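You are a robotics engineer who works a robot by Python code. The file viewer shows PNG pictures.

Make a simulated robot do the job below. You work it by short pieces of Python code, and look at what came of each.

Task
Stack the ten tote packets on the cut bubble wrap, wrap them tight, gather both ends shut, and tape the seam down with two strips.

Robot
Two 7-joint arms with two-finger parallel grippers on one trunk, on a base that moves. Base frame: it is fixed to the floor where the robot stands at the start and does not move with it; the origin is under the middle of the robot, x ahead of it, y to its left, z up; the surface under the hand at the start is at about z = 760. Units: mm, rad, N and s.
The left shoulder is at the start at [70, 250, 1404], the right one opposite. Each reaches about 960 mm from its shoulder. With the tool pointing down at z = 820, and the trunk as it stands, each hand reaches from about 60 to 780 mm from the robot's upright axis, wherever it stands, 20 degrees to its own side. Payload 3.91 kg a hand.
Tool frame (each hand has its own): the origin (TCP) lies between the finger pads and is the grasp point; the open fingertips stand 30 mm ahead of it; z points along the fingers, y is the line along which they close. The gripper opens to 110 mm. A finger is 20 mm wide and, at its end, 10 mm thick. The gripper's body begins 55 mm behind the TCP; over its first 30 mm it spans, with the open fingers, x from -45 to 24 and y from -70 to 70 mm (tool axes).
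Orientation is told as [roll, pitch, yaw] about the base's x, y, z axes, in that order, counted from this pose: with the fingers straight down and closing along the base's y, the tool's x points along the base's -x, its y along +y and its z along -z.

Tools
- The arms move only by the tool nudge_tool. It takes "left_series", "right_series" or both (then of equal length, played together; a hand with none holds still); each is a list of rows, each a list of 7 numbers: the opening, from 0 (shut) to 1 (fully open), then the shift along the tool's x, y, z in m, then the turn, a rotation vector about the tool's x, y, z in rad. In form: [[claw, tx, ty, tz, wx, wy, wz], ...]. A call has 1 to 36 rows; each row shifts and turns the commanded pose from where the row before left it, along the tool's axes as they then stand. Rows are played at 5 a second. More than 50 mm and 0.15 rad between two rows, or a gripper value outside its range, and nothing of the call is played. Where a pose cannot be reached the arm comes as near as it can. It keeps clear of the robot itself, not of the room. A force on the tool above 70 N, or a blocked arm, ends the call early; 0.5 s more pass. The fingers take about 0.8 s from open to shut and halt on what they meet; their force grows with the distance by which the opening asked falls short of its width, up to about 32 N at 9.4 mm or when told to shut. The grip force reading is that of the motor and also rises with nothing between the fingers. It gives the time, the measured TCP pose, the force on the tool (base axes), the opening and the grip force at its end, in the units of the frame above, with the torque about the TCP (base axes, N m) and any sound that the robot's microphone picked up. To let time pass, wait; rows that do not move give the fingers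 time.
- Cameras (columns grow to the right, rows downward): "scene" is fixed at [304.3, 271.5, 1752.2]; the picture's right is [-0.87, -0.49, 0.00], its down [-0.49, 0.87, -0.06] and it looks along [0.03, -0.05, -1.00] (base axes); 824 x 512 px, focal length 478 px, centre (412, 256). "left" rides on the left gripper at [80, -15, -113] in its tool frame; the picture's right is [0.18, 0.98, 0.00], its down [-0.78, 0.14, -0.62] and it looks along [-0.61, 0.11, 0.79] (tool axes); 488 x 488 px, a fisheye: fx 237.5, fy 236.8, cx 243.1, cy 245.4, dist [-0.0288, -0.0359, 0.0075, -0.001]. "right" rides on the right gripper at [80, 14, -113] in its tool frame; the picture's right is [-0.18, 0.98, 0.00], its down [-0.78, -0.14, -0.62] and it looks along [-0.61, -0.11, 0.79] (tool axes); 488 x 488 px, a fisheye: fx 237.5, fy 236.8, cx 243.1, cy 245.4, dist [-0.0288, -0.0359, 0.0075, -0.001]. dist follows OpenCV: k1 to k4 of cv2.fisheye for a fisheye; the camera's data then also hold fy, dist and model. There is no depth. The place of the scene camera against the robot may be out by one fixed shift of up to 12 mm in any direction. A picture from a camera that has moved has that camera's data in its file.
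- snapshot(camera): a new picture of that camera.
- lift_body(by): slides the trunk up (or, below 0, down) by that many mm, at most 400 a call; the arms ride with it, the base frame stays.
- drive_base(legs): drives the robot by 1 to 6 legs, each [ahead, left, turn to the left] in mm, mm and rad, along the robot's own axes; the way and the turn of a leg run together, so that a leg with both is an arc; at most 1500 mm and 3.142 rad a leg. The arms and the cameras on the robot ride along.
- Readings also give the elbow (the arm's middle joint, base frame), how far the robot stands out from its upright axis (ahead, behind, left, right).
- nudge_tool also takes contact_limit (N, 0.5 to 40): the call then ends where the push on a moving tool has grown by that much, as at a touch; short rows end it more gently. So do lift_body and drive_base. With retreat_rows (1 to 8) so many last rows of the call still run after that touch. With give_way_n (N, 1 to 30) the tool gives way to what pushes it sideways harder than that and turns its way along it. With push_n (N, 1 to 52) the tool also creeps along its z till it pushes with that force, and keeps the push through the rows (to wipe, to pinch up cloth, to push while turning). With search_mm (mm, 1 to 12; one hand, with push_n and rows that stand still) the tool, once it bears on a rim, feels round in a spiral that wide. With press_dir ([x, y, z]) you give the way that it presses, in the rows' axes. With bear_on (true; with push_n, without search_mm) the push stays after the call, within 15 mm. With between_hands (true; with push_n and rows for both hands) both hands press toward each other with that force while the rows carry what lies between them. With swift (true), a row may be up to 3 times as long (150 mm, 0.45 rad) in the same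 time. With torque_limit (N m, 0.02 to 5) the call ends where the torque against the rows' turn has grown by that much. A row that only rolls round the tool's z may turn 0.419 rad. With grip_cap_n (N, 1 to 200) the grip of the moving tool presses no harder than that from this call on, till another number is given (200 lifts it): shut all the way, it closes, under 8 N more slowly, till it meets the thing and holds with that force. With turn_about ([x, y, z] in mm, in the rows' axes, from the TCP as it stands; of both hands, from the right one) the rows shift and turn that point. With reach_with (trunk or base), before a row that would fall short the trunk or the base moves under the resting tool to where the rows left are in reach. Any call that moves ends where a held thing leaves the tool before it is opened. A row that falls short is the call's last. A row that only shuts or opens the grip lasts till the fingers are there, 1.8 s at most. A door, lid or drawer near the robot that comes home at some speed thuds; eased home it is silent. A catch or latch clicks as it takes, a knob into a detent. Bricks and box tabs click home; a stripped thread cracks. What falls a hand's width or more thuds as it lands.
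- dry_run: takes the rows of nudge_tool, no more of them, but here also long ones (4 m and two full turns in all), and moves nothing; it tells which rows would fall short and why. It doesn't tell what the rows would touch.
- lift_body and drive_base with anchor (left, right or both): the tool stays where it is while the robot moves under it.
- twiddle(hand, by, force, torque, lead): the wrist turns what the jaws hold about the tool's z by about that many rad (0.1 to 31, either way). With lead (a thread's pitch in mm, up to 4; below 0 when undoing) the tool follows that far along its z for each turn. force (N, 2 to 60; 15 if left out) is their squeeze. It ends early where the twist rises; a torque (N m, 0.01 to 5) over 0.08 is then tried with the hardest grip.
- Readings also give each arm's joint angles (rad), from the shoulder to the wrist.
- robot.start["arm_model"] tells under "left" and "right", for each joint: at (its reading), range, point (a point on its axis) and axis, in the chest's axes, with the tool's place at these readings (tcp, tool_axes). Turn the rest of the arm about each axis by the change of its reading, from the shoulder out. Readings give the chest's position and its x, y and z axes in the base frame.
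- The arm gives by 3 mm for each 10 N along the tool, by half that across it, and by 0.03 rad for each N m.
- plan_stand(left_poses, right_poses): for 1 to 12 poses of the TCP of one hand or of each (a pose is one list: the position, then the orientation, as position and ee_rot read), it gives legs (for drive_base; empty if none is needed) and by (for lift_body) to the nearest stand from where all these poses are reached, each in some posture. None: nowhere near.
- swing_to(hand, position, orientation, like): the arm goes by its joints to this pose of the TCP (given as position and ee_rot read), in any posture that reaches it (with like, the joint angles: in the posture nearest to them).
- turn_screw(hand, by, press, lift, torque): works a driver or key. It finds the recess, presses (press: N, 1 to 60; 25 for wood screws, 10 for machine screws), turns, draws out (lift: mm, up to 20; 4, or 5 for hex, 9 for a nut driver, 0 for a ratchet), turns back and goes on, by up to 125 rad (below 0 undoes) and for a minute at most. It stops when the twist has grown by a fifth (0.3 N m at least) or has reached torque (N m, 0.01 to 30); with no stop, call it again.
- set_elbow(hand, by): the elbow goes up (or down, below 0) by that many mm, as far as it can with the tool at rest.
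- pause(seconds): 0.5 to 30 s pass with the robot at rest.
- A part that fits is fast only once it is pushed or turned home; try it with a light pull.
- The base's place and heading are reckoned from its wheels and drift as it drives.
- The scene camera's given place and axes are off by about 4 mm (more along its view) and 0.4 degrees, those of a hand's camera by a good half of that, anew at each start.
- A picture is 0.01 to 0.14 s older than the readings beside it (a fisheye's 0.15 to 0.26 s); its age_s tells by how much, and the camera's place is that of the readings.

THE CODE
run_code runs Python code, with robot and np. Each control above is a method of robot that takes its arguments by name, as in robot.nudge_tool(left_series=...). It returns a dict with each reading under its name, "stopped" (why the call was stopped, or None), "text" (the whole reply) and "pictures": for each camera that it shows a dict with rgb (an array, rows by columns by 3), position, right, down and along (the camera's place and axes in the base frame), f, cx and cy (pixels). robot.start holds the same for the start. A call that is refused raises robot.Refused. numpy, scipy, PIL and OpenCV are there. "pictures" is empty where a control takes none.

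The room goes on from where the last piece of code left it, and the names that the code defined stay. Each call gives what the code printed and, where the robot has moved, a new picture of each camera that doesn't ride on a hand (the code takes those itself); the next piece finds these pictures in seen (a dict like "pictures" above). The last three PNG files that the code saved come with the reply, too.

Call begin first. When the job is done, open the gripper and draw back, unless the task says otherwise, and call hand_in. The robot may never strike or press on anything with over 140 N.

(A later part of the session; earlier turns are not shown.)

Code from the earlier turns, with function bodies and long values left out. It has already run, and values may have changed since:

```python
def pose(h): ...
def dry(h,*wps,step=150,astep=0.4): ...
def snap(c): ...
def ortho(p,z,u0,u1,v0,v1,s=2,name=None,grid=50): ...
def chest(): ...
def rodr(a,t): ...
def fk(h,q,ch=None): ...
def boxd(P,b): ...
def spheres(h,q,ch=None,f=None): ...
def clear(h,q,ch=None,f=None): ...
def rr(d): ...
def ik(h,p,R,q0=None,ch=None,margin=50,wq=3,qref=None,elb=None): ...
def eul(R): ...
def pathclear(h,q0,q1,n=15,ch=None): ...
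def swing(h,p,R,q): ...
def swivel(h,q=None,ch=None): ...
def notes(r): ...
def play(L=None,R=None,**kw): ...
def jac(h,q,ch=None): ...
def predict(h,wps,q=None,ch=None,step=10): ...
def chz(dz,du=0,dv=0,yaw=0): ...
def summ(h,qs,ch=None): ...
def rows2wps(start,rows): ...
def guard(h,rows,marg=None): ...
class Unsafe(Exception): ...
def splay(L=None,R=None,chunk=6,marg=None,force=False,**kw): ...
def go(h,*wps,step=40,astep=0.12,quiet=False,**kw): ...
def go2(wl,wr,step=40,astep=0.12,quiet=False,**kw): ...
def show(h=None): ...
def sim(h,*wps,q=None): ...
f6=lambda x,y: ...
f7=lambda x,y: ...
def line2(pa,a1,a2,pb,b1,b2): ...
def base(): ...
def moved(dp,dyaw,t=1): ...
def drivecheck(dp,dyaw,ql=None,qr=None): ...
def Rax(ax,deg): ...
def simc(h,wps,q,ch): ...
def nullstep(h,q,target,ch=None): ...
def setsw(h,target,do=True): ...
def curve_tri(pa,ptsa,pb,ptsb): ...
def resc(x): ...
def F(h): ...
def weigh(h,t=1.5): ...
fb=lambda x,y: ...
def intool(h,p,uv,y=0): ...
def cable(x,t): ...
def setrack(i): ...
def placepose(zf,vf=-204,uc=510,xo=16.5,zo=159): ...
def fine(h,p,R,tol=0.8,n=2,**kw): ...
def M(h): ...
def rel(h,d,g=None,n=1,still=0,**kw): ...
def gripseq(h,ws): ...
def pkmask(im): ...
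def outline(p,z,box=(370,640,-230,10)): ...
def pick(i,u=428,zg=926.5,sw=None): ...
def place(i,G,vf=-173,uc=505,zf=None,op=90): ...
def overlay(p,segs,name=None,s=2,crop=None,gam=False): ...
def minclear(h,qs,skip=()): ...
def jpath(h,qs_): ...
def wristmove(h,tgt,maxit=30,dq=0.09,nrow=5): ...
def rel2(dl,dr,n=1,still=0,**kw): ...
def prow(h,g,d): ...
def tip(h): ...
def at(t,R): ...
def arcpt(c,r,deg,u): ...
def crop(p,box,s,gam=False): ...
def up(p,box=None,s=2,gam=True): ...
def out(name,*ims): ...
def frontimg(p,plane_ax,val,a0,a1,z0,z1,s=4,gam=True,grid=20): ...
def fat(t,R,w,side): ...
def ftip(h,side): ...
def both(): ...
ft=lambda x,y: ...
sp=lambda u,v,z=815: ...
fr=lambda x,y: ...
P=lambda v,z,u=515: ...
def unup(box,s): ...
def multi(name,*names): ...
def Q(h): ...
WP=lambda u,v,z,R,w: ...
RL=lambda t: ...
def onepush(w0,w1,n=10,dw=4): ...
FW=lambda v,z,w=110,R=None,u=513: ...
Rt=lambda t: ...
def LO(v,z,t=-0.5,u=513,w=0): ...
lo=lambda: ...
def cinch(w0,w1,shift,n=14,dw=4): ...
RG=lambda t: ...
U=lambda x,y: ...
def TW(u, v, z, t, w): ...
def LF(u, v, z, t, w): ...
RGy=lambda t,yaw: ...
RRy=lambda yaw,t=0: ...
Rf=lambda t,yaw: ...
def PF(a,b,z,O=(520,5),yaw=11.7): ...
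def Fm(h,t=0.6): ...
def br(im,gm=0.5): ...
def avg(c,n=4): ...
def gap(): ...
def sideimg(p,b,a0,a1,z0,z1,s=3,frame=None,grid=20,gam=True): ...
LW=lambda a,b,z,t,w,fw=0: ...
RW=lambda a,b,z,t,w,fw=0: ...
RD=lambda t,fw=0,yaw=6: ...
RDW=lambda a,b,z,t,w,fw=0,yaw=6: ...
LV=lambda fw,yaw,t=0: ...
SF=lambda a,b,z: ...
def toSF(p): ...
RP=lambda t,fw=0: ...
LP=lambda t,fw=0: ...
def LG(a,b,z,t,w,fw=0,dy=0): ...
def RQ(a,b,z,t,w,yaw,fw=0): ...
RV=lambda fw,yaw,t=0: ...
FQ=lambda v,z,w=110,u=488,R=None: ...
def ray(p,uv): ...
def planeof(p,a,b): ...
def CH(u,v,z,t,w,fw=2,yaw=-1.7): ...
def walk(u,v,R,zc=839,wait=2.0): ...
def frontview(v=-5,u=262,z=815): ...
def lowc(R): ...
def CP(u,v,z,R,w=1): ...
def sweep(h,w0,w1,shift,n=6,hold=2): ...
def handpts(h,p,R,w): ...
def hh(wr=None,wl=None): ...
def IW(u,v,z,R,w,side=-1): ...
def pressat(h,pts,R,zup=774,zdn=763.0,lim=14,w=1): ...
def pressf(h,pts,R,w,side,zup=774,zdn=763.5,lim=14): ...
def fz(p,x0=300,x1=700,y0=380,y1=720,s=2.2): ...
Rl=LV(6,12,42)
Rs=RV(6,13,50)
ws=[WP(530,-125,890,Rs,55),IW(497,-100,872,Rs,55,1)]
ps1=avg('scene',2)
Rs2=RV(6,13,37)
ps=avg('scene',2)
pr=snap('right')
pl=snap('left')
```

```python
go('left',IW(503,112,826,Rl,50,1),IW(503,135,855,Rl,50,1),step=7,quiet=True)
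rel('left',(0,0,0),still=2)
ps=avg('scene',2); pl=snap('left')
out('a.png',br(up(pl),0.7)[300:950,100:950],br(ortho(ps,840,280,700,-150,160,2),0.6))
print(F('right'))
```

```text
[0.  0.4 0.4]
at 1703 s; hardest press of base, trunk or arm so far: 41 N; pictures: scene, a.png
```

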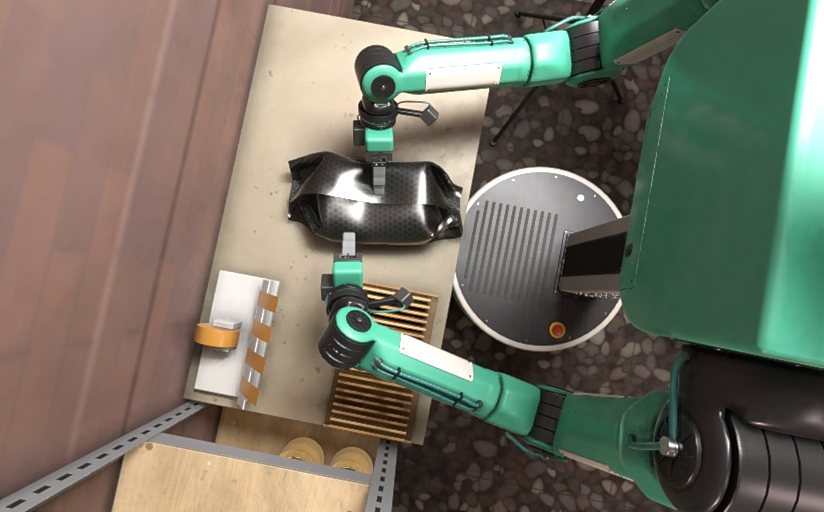

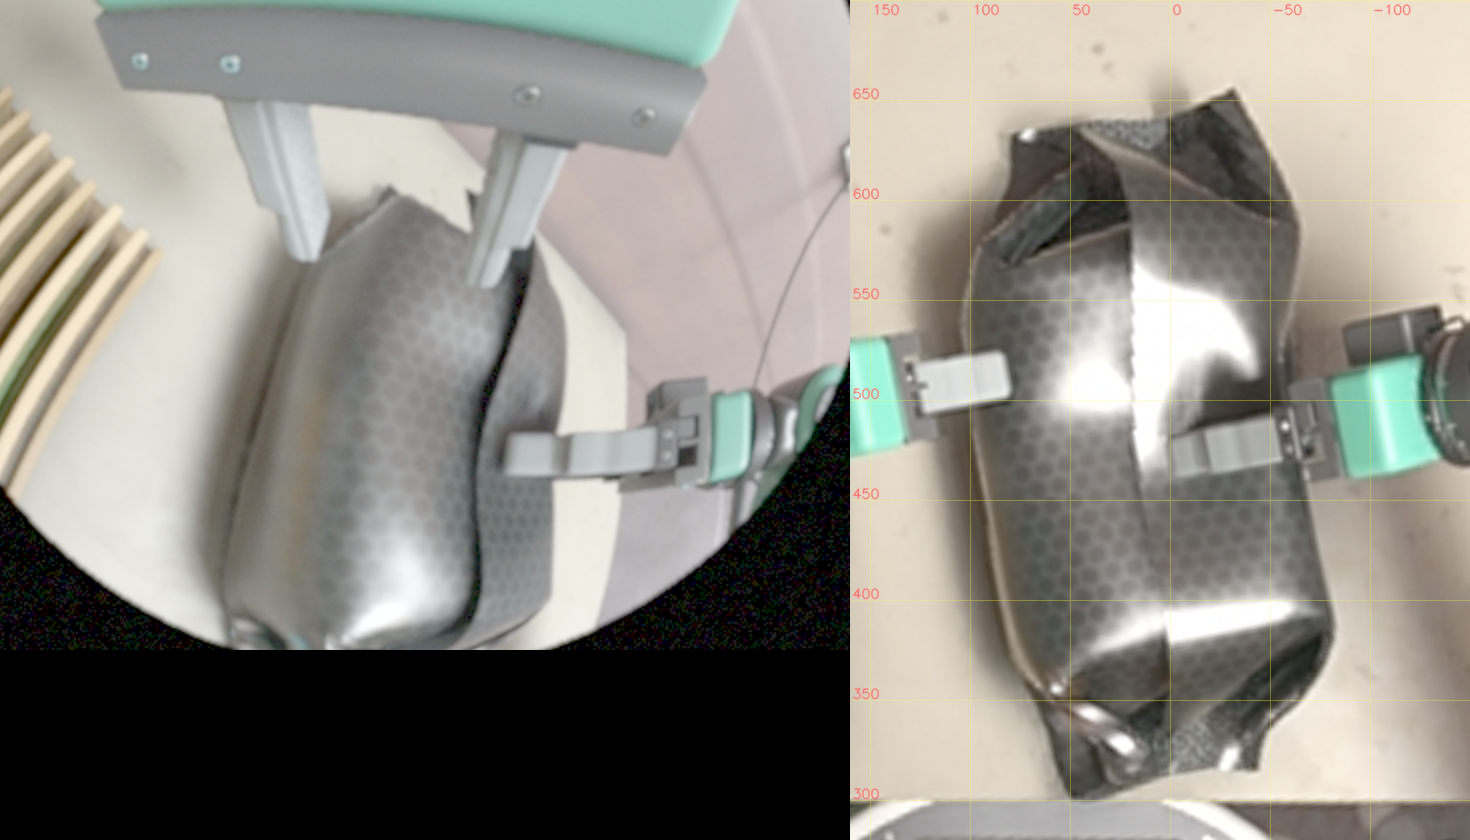

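```python
ws=[WP(560,120,890,LV(8,10,25),70),WP(660,70,885,LV(3,10,10),110),WP(690,35,870,LV(0,10,0),110)]
for w in ws: print(hh((*pose('right'),79),w))
sim('left',*ws)
go('left',*ws)
pl=avg('left',3); ps=avg('scene',2)
out('a.png',br(up(pl),0.7)[300:976,100:950],br(ortho(pl,810,540,700,-100,140,3.5),0.6))
```

```text
113
113
98
left {'wall': 68, 'rack': 109, 'divid': 109, 'tape': 62} lim [1.18, 0.33, 2.0, 0.65, 2.02, 0.32, 2.33] q [0.79, -0.08, -0.57, 0.95, 0.34, -1.67, 0.68] elb [ 362.2  207.1 1072.4] 21.0
left p [691.   35.1 900.4] z [-0.01, 0.0, -1.0] y [-0.17, 0.99, 0.0] F [-0.7 -0.2 -0.2] w 109.8 gf 0.0 elb [ 364.7  206.5 1073.5] sw 20.7 q [0.78, -0.08, -0.56, 0.96, 0.34, -1.69, 0.68] {'wall': 68}
at 1707 s; hardest press of base, trunk or arm so far: 41 N; pictures: scene, a.png
```

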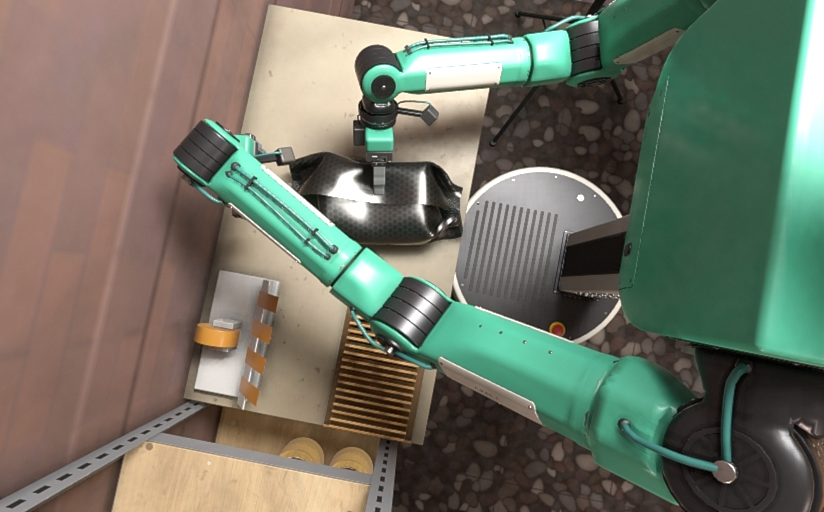

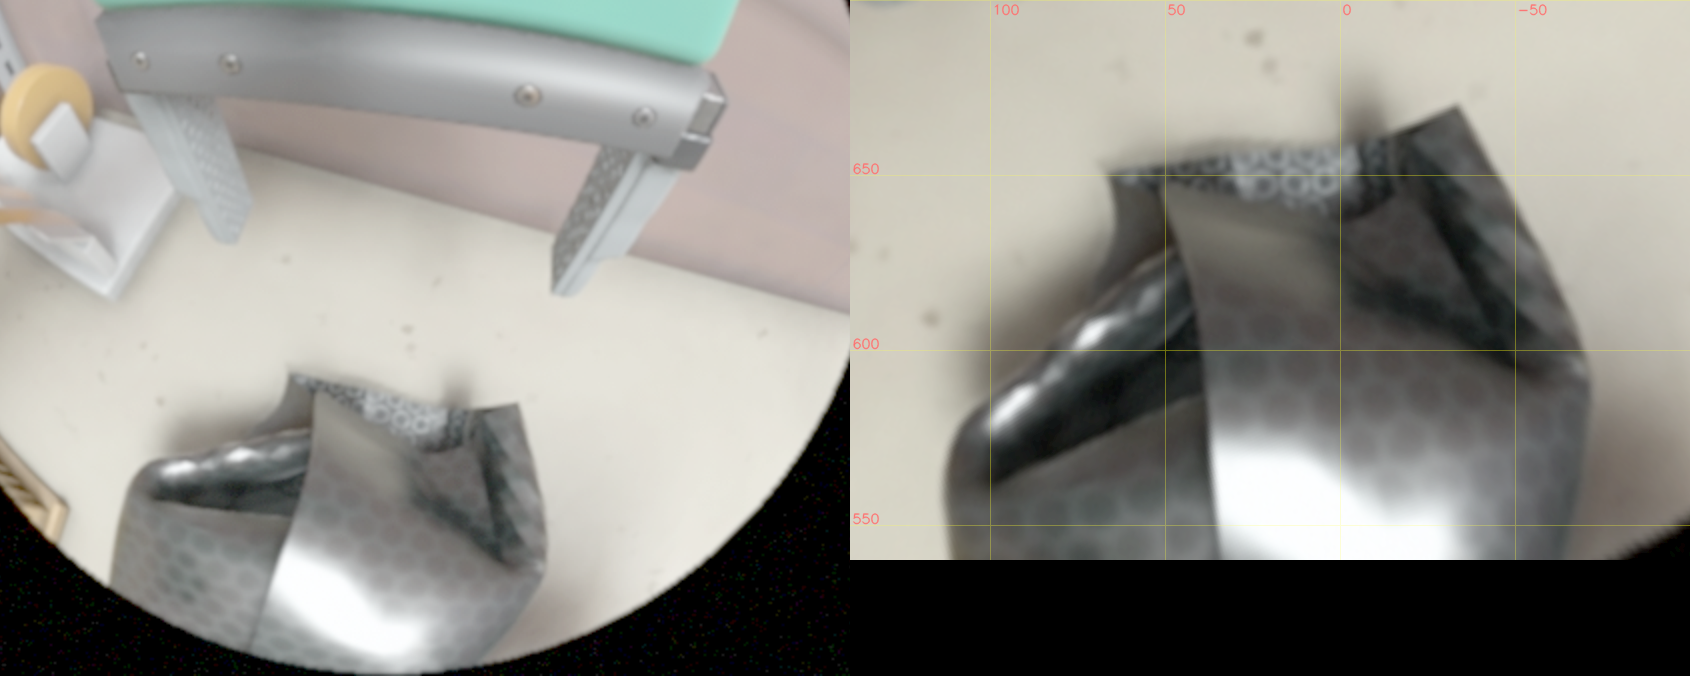

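```python
Rf=LV(0,13,0)
go('left',WP(660,25,872,Rf,0),quiet=True); gripseq('left',[0,0])
w=WP(600,18,790,Rf,0)
print(hh((*pose('right'),79),w),hh((*pose('right'),79),WP(622,22,862,Rf,0)))
go('left',WP(624,22,865,Rf,0),WP(620,22,825,Rf,0),step=8,quiet=True)
pl0=snap('left')
go('left',WP(606,20,800,Rf,0),WP(601,19,785,Rf,0),step=5,quiet=True)
show('left')
pl=snap('left'); pr=snap('right')
out('a.png',br(up(pl0),0.7)[350:900,150:850],br(up(pl),0.7)[350:900,150:850])
```

```text
3 39
left p [602.9  18.6 814.8] z [0.0, 0.0, -1.0] y [-0.22, 0.98, 0.0] F [0.6 0.4 0.9] w 0.0 gf 25.0 elb [ 286.3  218.1 1002.3] sw 17.0 q [0.53, -0.05, -0.61, 1.16, 0.25, -1.62, 0.8] {}
at 1715 s; hardest press of base, trunk or arm so far: 41 N; pictures: scene, a.png
```

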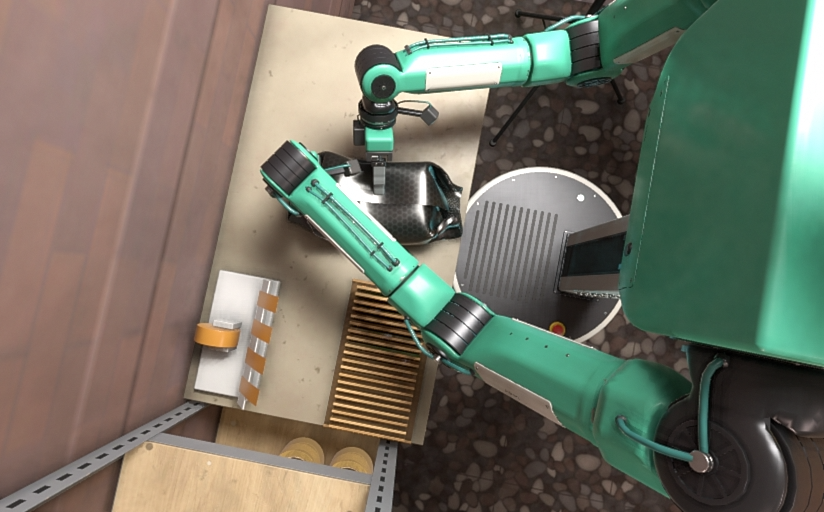

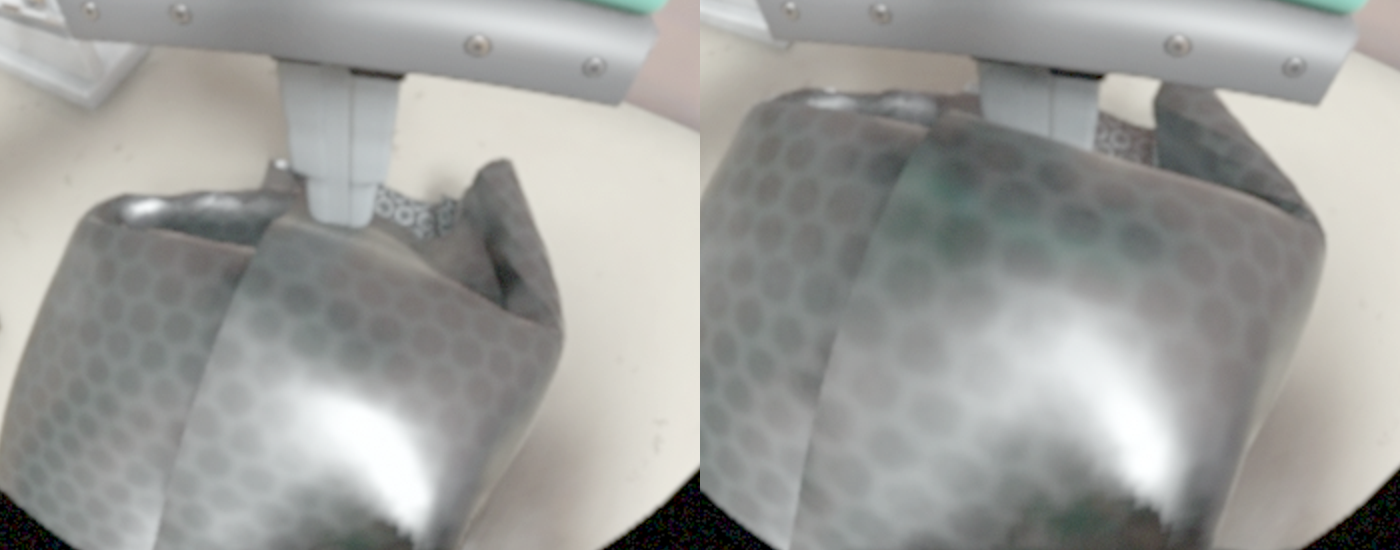

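```python
print(F('left'),F('right'))
go('left',WP(622,16,792,Rf,0),WP(650,18,830,Rf,0),WP(690,35,870,LV(0,10,0),110),step=12,quiet=True)
pl=avg('left',3); ps=avg('scene',2)
out('a.png',br(up(pl),0.7)[400:976,100:950],br(ortho(pl,810,540,700,-100,140,3.5),0.6))
```

```text
[0.6 0.4 0.9] [-0.1 -0.1  0.3]
at 1718 s; hardest press of base, trunk or arm so far: 41 N; pictures: scene, a.png
```

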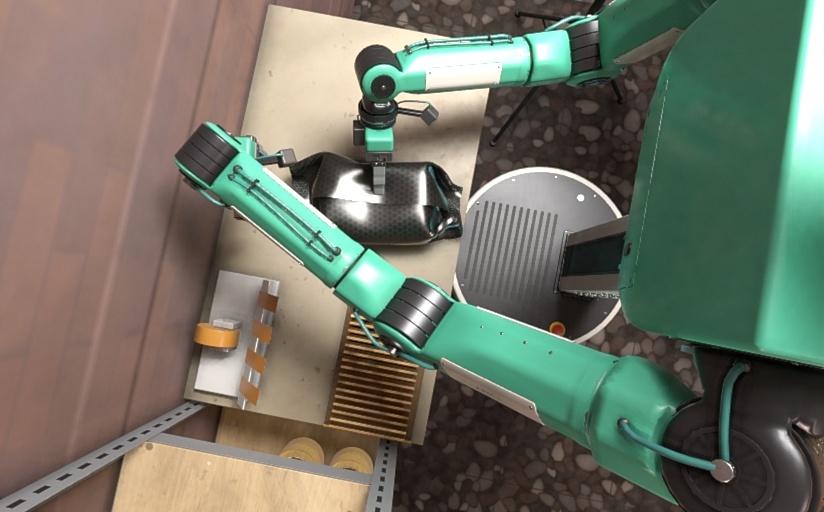

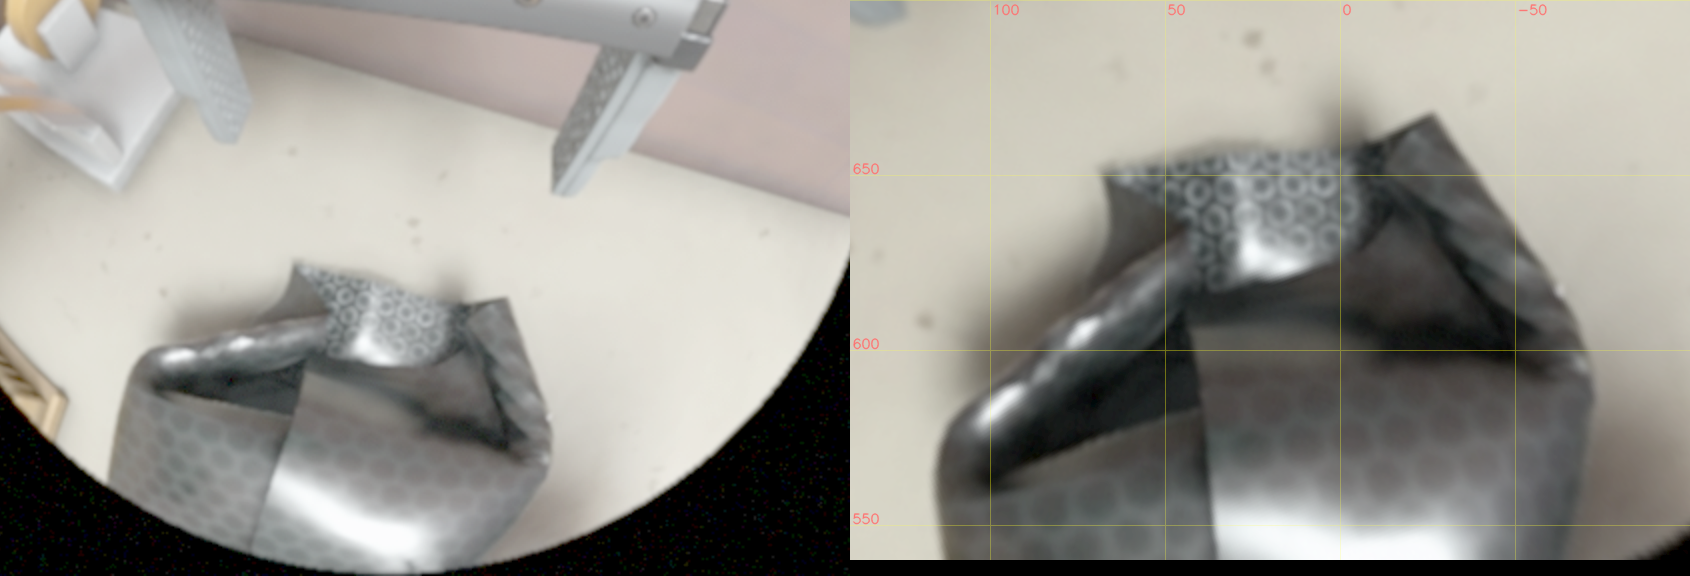

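```python
wr=(*pose('right'),79)
for fw in (0,-8,-14):
    Ra=LV(fw,10,16); Rb=LV(fw,10,1)
    ws=[IW(630,98,775,Ra,110,1),IW(631,60,768,Ra,110,1),IW(631,60,766,Rb,110,1),WP(622,32,766,Rb,5)]
    print(fw,[hh(wr,w) for w in ws]); sim('left',*ws)
```

```text
0 [67, 42, 20, 26]
left {'wall': 71, 'rack': 114, 'divid': 114, 'tape': 71} lim [1.67, 0.28, 1.98, 0.86, 2.4, 0.31, 2.3] q [0.57, -0.06, -0.58, 1.04, 0.27, -1.54, 0.69] elb [ 298.   215.  1013.8] 17.2
-8 [84, 62, 38, 47]
left {'wall': 71, 'tape': 74} lim [1.75, 0.24, 2.02, 0.68, 2.35, 0.31, 2.33] q [0.64, -0.09, -0.54, 0.89, 0.35, -1.59, 0.64] elb [ 321.7  203.1 1033. ] 16.7
-14 [99, 80, 55, 59]
left {'wall': 66, 'table': 118, 'tape': 70} lim [1.82, 0.21, 2.02, 0.48, 2.31, 0.31, 2.33] q [0.71, -0.12, -0.51, 0.74, 0.4, -1.62, 0.6] elb [ 341.   192.4 1051.6] 16.2
at 1718 s; hardest press of base, trunk or arm so far: 41 N; pictures: none, as the robot has not moved
```

```python
Ra=LV(-6,10,17); Rb=LV(-6,10,1)
go('left',IW(645,108,850,Ra,110,1),IW(634,104,790,Ra,110,1),IW(633,102,768,Ra,110,1),step=12,astep=0.08,quiet=True)
pl0=snap('left')
go('left',IW(634,60,767.5,Ra,110,1),step=5,quiet=True)
show('left'); print(ftip('left',1),ftip('left',-1))
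pl=snap('left')
out('a.png',br(up(pl0),0.7)[300:900,100:900],br(up(pl),0.7)[300:900,100:900])
```

```text
left p [649.6  18.1 812. ] z [-0.05, -0.31, -0.95] y [-0.2, 0.94, -0.29] F [-0.5  0.4  0.4] w 109.9 gf 0.1 elb [ 310.8  213.8 1022.9] sw 12.4 q [0.6, -0.07, -0.43, 0.97, 0.49, -1.48, 0.56] {}
[637.4  60.4 767.5] [659.1 -42.5 799.5]
at 1724 s; hardest press of base, trunk or arm so far: 41 N; pictures: scene, a.png
```

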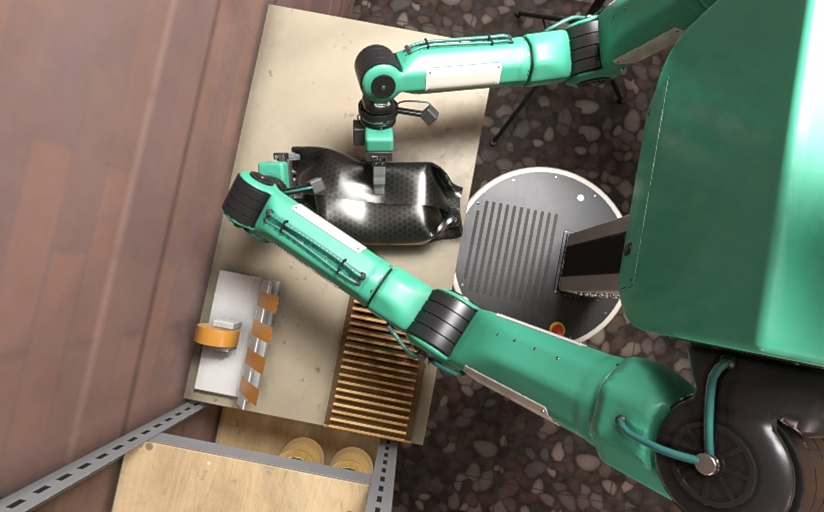

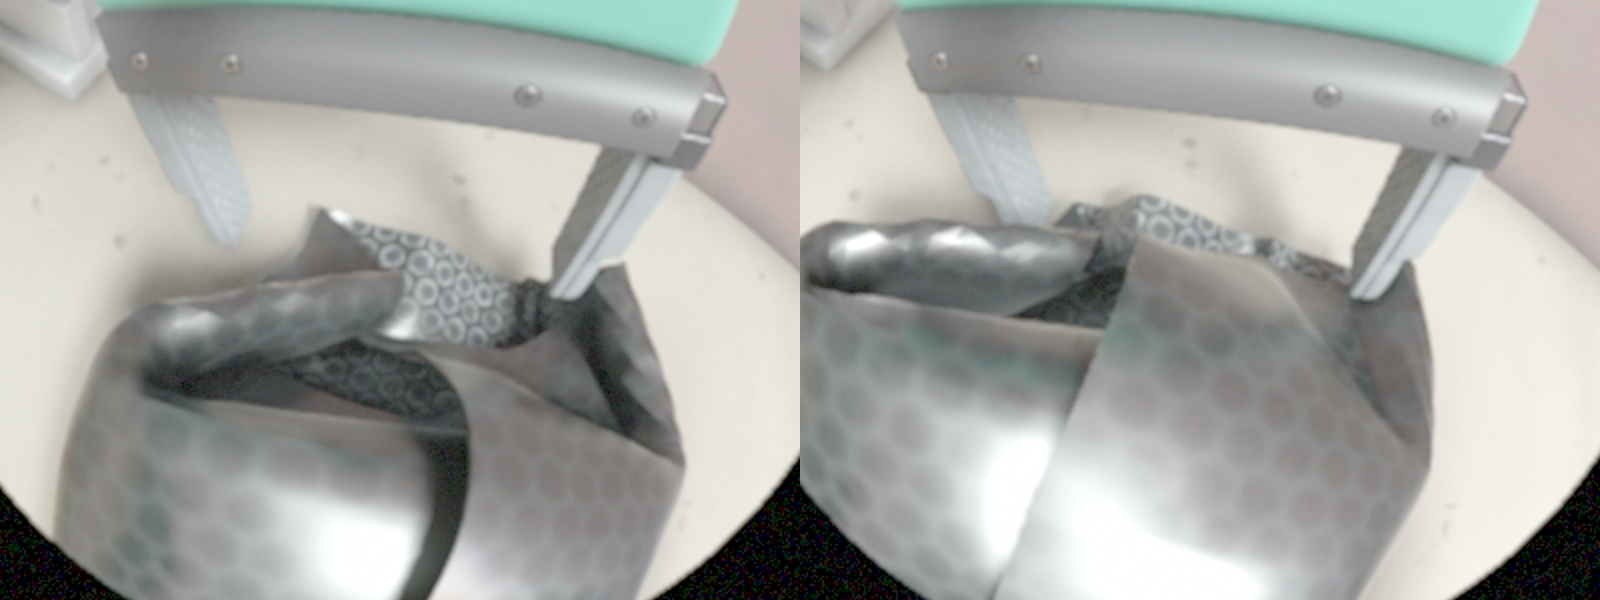

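```python
go('left',IW(636,85,770,Ra,110,1),IW(650,95,810,Ra,110,1),WP(690,35,870,LV(0,10,0),110),step=12,quiet=True)
pl=avg('left',3)
go('left',WP(690,110,870,LV(0,10,25),110),quiet=True)
pl2=avg('left',3); ps=avg('scene',2)
out('a.png',br(up(pl),0.7)[400:976,100:950],br(up(pl2),0.7)[400:976,100:950])
out('b.png',br(ortho(pl,810,540,700,-100,140,3.5),0.6),br(ortho(pl2,810,540,700,-100,140,3.5),0.6))
print(pl['position'],pl2['position'])
```

```text
[ 612.5    6.4 1012.9] [ 603.6  144.1 1007.3]
at 1728 s; hardest press of base, trunk or arm so far: 41 N; pictures: scene, a.png, b.png
```

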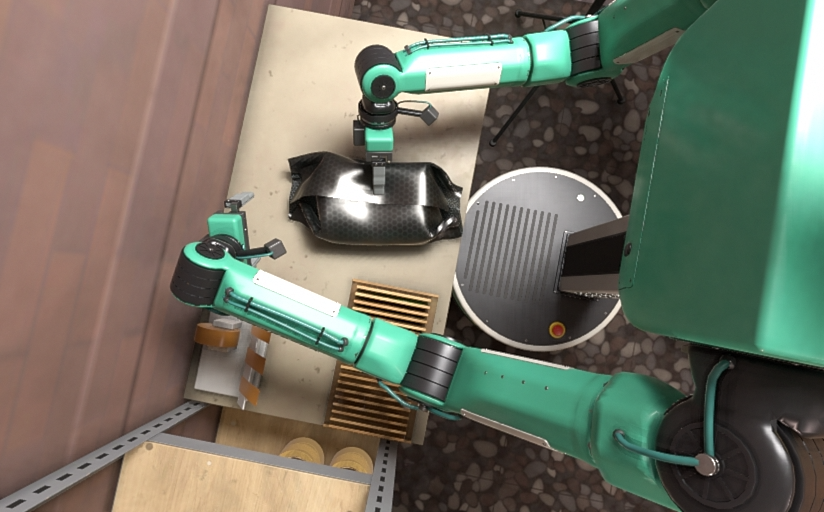

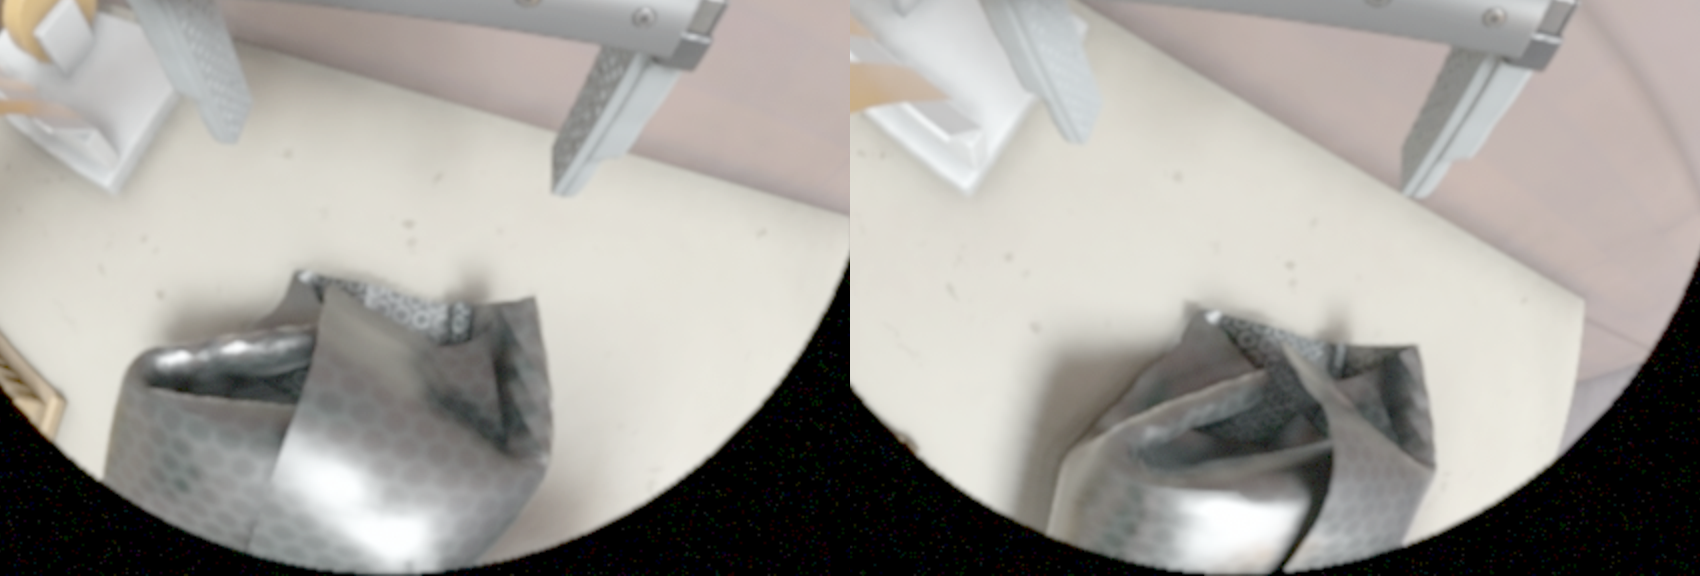

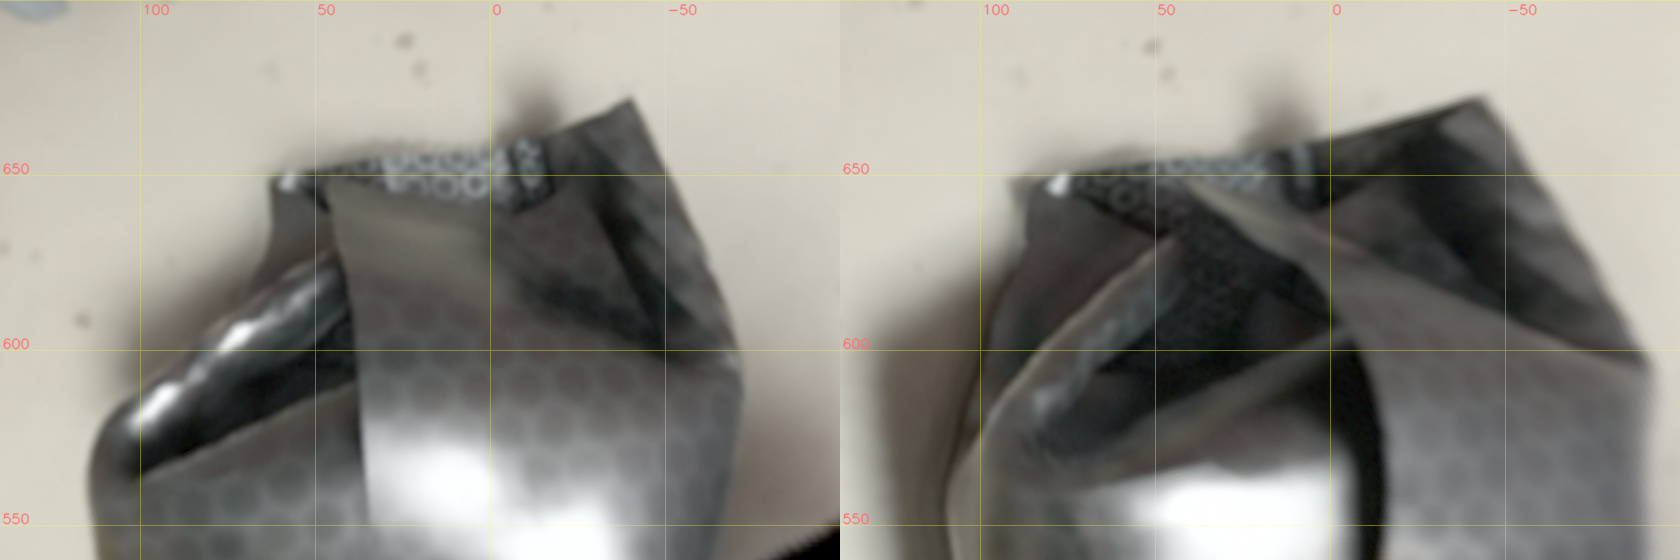

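```python
Rf=LV(-8,13,0)
wr=(*pose('right'),79)
ws=[WP(624,22,865,Rf,0),WP(620,22,825,Rf,0),WP(606,20,800,Rf,0),WP(602,19,785,Rf,0)]
ws2=[WP(660,-40,850,Rf,0),WP(652,-78,830,Rf,0),WP(650,-75,800,Rf,0),WP(645,-25,793,Rf,0),WP(640,0,776,Rf,0),WP(618,-28,766,Rf,0)]
print([hh(wr,w) for w in ws],[hh(wr,w) for w in ws2]); sim('left',WP(660,25,872,Rf,0),*ws,*ws2); dry('left',WP(660,25,872,Rf,0),*ws,*ws2)
```

```text
[64, 47, 29, 24] [57, 39, 33, 37, 37, 8]
left {'wall': 70, 'tape': 34} lim [1.75, 0.08, 1.99, 0.42, 2.23, 0.17, 2.22] q [0.69, -0.19, -0.57, 0.76, 0.32, -1.54, 0.75] elb [ 331.9  160.6 1051.2] 14.8
every row is in reach
at 1728 s; hardest press of base, trunk or arm so far: 41 N; pictures: scene
```

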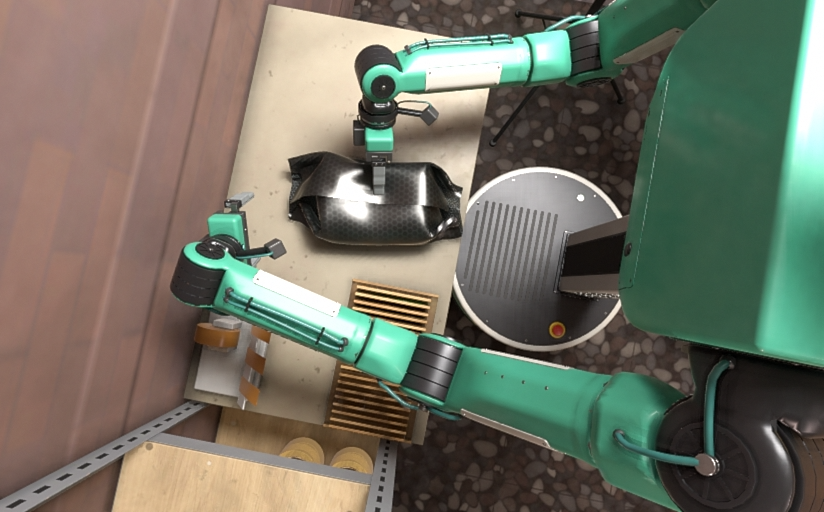

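```python
Rf2=LV(-6,-15,0)
print([hh(wr,WP(*p,Rf2,0)) for p in [(650,-75,800),(640,0,776),(618,-28,766)]])
go('left',WP(670,40,875,Rf,0),quiet=True); gripseq('left',[0,0])
go('left',*ws[:2],step=10,quiet=True); go('left',*ws[2:],step=5,quiet=True)
go('left',WP(622,12,792,Rf,0),WP(648,12,835,Rf,0),step=10,quiet=True)
go('left',WP(660,-40,850,Rf2,0),WP(655,-78,835,Rf2,0),WP(650,-76,798,Rf2,0),step=14,quiet=True)
pl0=snap('left')
go('left',WP(645,-22,793,Rf2,0),step=7,quiet=True)
pl=snap('left'); show('left')
out('a.png',br(up(pl0),0.7)[350:900,100:900],br(up(pl),0.7)[350:900,100:900])
```

```text
[22, 48, 19]
left p [646.5 -21.9 823.9] z [-0.1, 0.03, -0.99] y [0.26, 0.97, 0.0] F [ 0.2 -0.6  0.2] w 0.2 gf 18.0 elb [ 352.5  168.9 1067. ] sw 21.9 q [0.77, -0.18, -0.67, 0.76, 0.37, -1.58, 0.32] {}
at 1745 s; hardest press of base, trunk or arm so far: 41 N; pictures: scene, a.png
```

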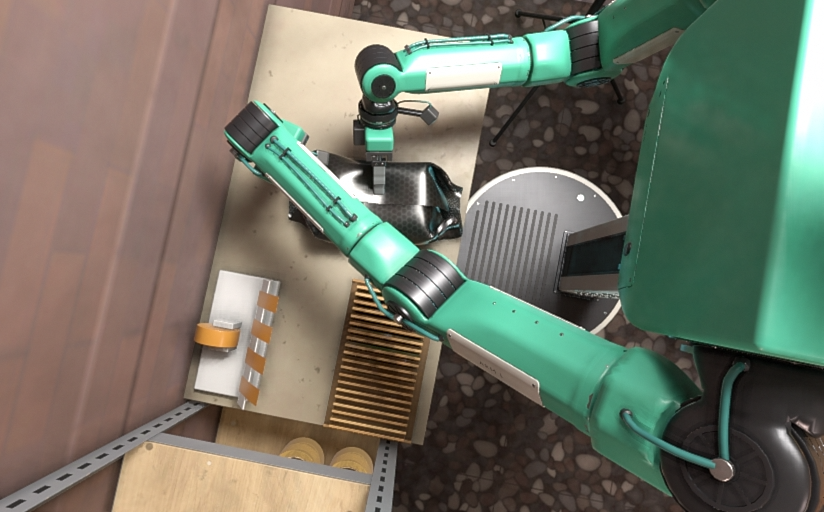

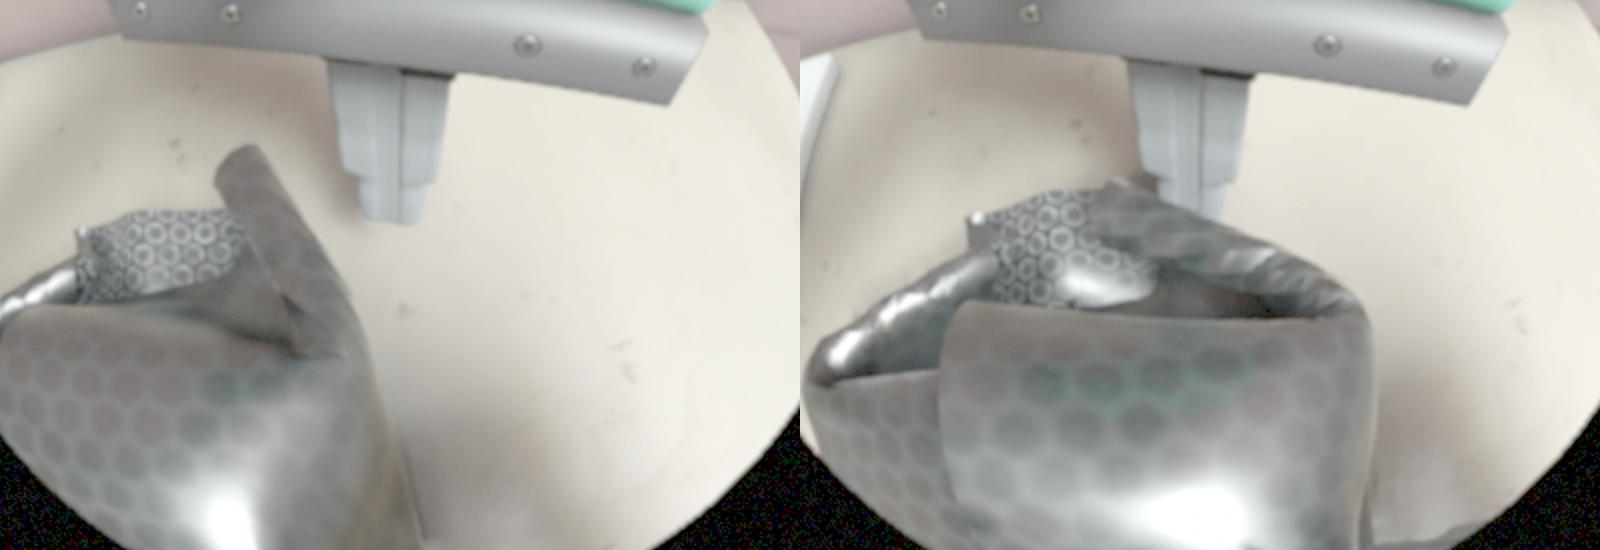

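```python
go('left',WP(640,-2,792,Rf2,0),WP(640,0,778,Rf2,0),step=5,quiet=True)
pl0=snap('left')
pressat('left',[(642,-3),(640,-18),(624,-20)],Rf2,zup=775,zdn=763.5,lim=12,w=0)
pl=snap('left'); show('left')
out('a.png',br(up(pl0),0.7)[350:900,100:900],br(up(pl),0.7)[350:900,100:900])
```

```text
[640.2  -4.2 768.1] [-2.4  2.1 10.1]
[640.3 -17.6 767.2] [-1.   1.4 10.3]
[624.5 -22.1 767.8] [-1.2  1.1 10.8]
left p [627.6 -23.  797.6] z [-0.11, 0.03, -0.99] y [0.26, 0.97, 0.0] F [-1.2  1.1 10.8] w 0.2 gf 17.6 elb [ 340.3  171.1 1056.1] sw 22.4 q [0.72, -0.17, -0.7, 0.76, 0.38, -1.54, 0.34] {}
at 1754 s; hardest press of base, trunk or arm so far: 41 N; pictures: scene, a.png
```

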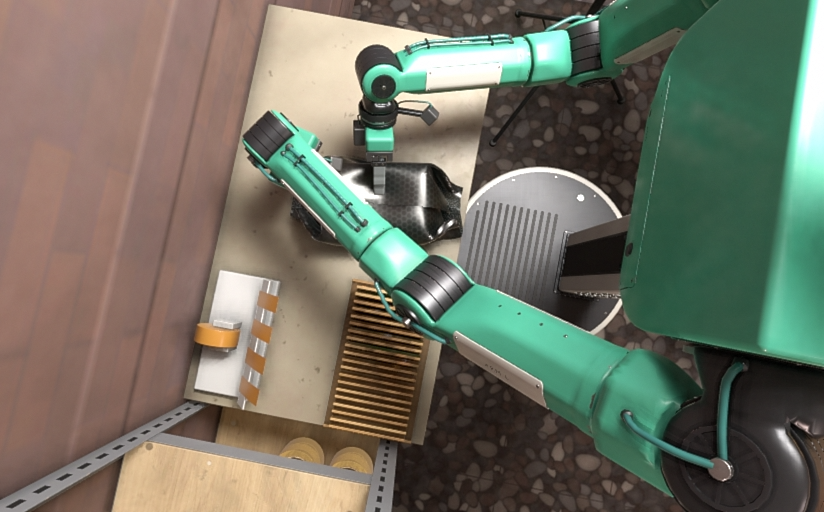

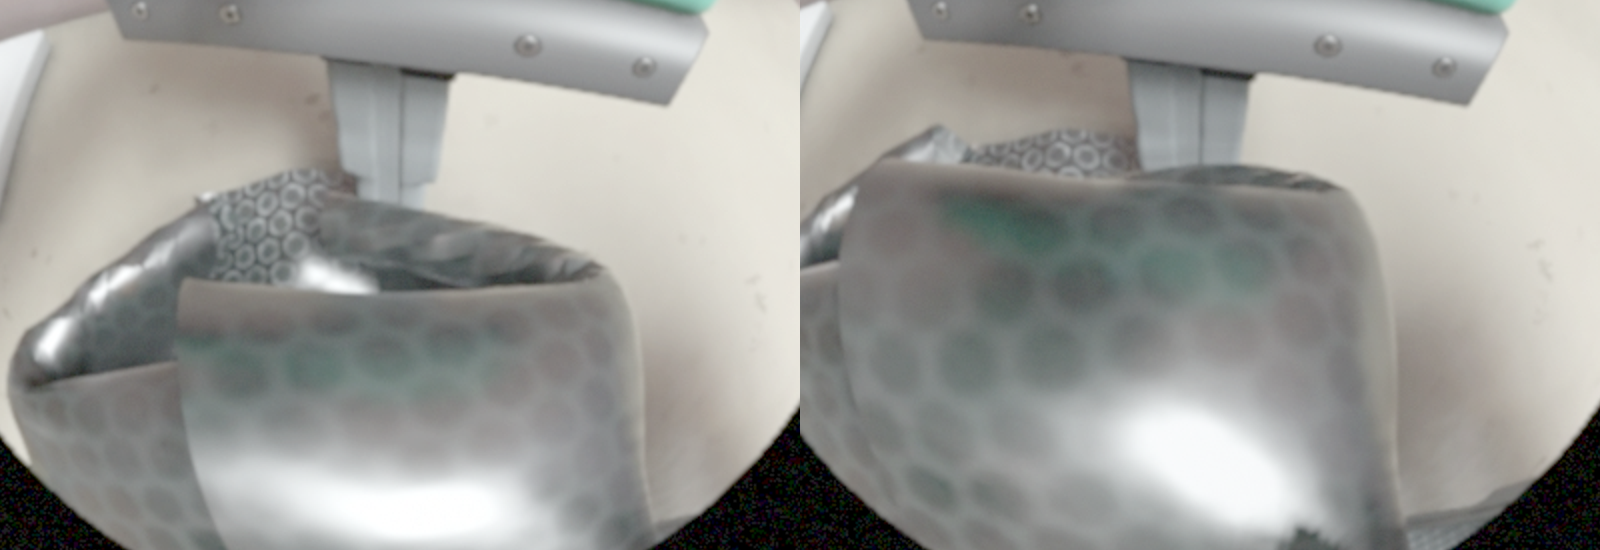

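```python
def farview(two=True):
    go('left',WP(690,35,870,LV(0,10,0),110),step=25,quiet=True)
    a=avg('left',2)
    if two:
        go('left',WP(690,100,875,LV(0,10,22),110),quiet=True)
        b=avg('left',2)
        out('a.png',br(ortho(a,800,540,700,-90,140,3.5),0.6),br(ortho(b,800,540,700,-90,140,3.5),0.6))
        return a,b
    out('a.png',br(ortho(a,800,540,700,-90,140,3.5),0.6)); return a
go('left',WP(628,-24,774,Rf2,0),WP(680,-30,785,Rf2,0),WP(690,-10,840,Rf2,0),step=12,quiet=True)
fa,fb=farview()
```

```text
at 1760 s; hardest press of base, trunk or arm so far: 41 N; pictures: scene, a.png
```

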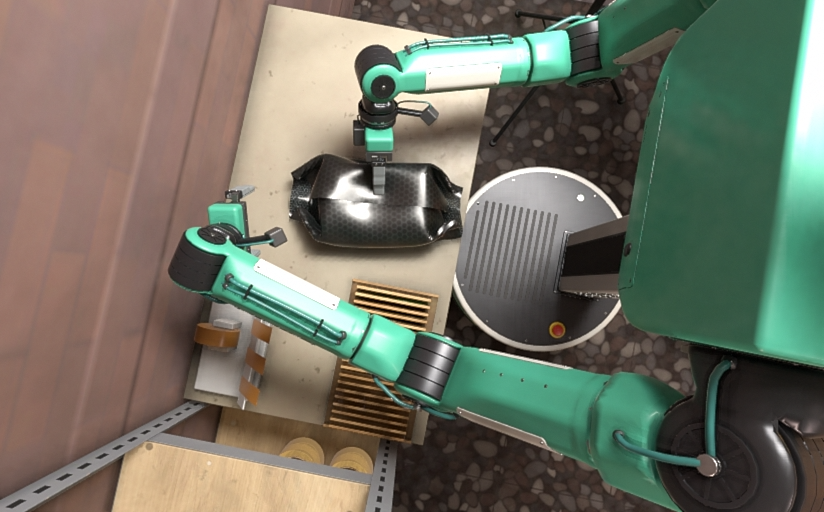

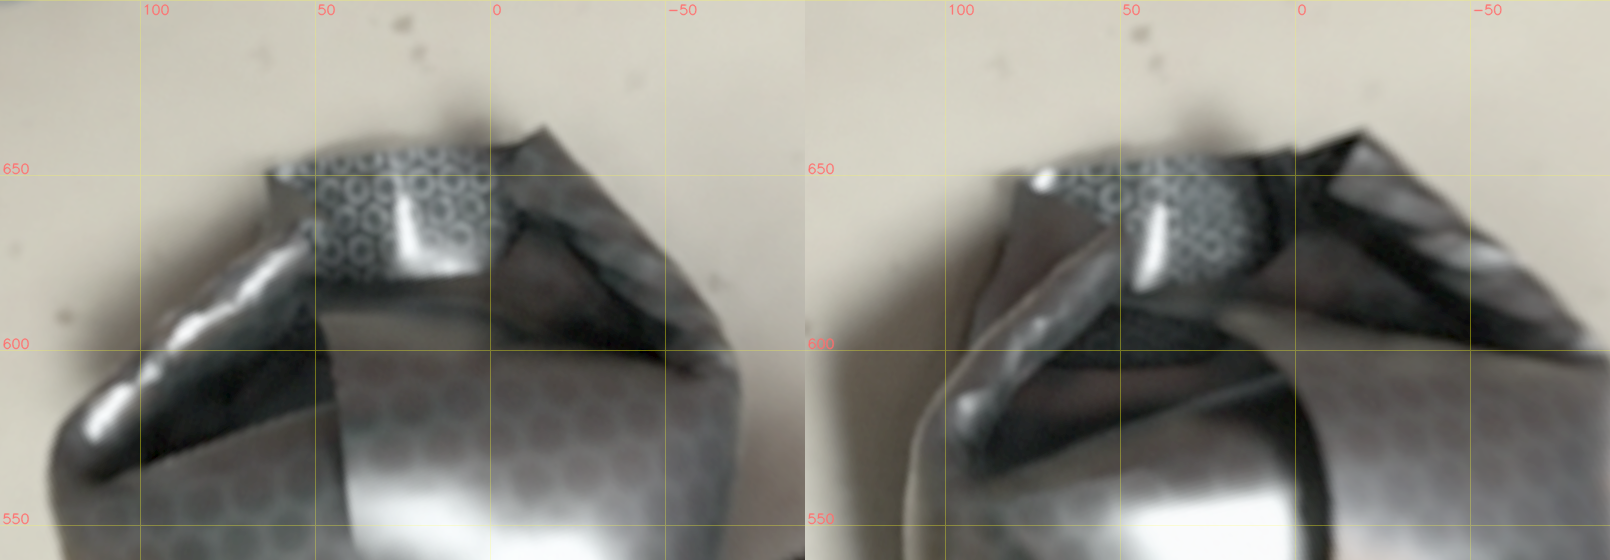

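```python
Rb=LV(-6,8,0)
ws=[WP(695,32,820,Rb,110),WP(690,30,764.5,Rb,110),WP(655,26,763.5,Rb,110)]
print([hh(wr,w) for w in ws+[WP(622,30,764,Rb,5)]])
go('left',*ws[:1],step=25,quiet=True); go('left',*ws[1:],step=8,quiet=True,contact_limit=8)
show('left'); print(ftip('left',1),ftip('left',-1))
pl0=snap('left')
sweep('left',110,70,(-14,1,0),n=6,hold=2)
show('left'); print(ftip('left',1),ftip('left',-1))
pl=snap('left')
out('a.png',br(up(pl0),0.7)[350:900,100:900],br(up(pl),0.7)[350:900,100:900])
```

```text
[107, 86, 56, 40]
left p [654.9  27.3 793.3] z [-0.1, -0.01, -0.99] y [-0.14, 0.99, 0.0] F [ 0.5 -0.4  0.3] w 110.0 gf 0.0 elb [ 346.4  191.2 1056.5] sw 19.4 q [0.73, -0.12, -0.58, 0.74, 0.36, -1.51, 0.61] {}
[644.3  81.4 763.5] [659.6 -27.6 763.5]
left p [641.8  29.  793.3] z [-0.11, -0.01, -0.99] y [-0.14, 0.99, 0.0] F [0.2 0.3 0.4] w 70.2 gf 0.4 elb [ 333.5  196.4 1043.7] sw 19.2 q [0.68, -0.1, -0.58, 0.83, 0.35, -1.55, 0.63] {}
[633.8  63.4 763.5] [643.4  -6.1 763.4]
at 1769 s; hardest press of base, trunk or arm so far: 41 N; pictures: scene, a.png
```

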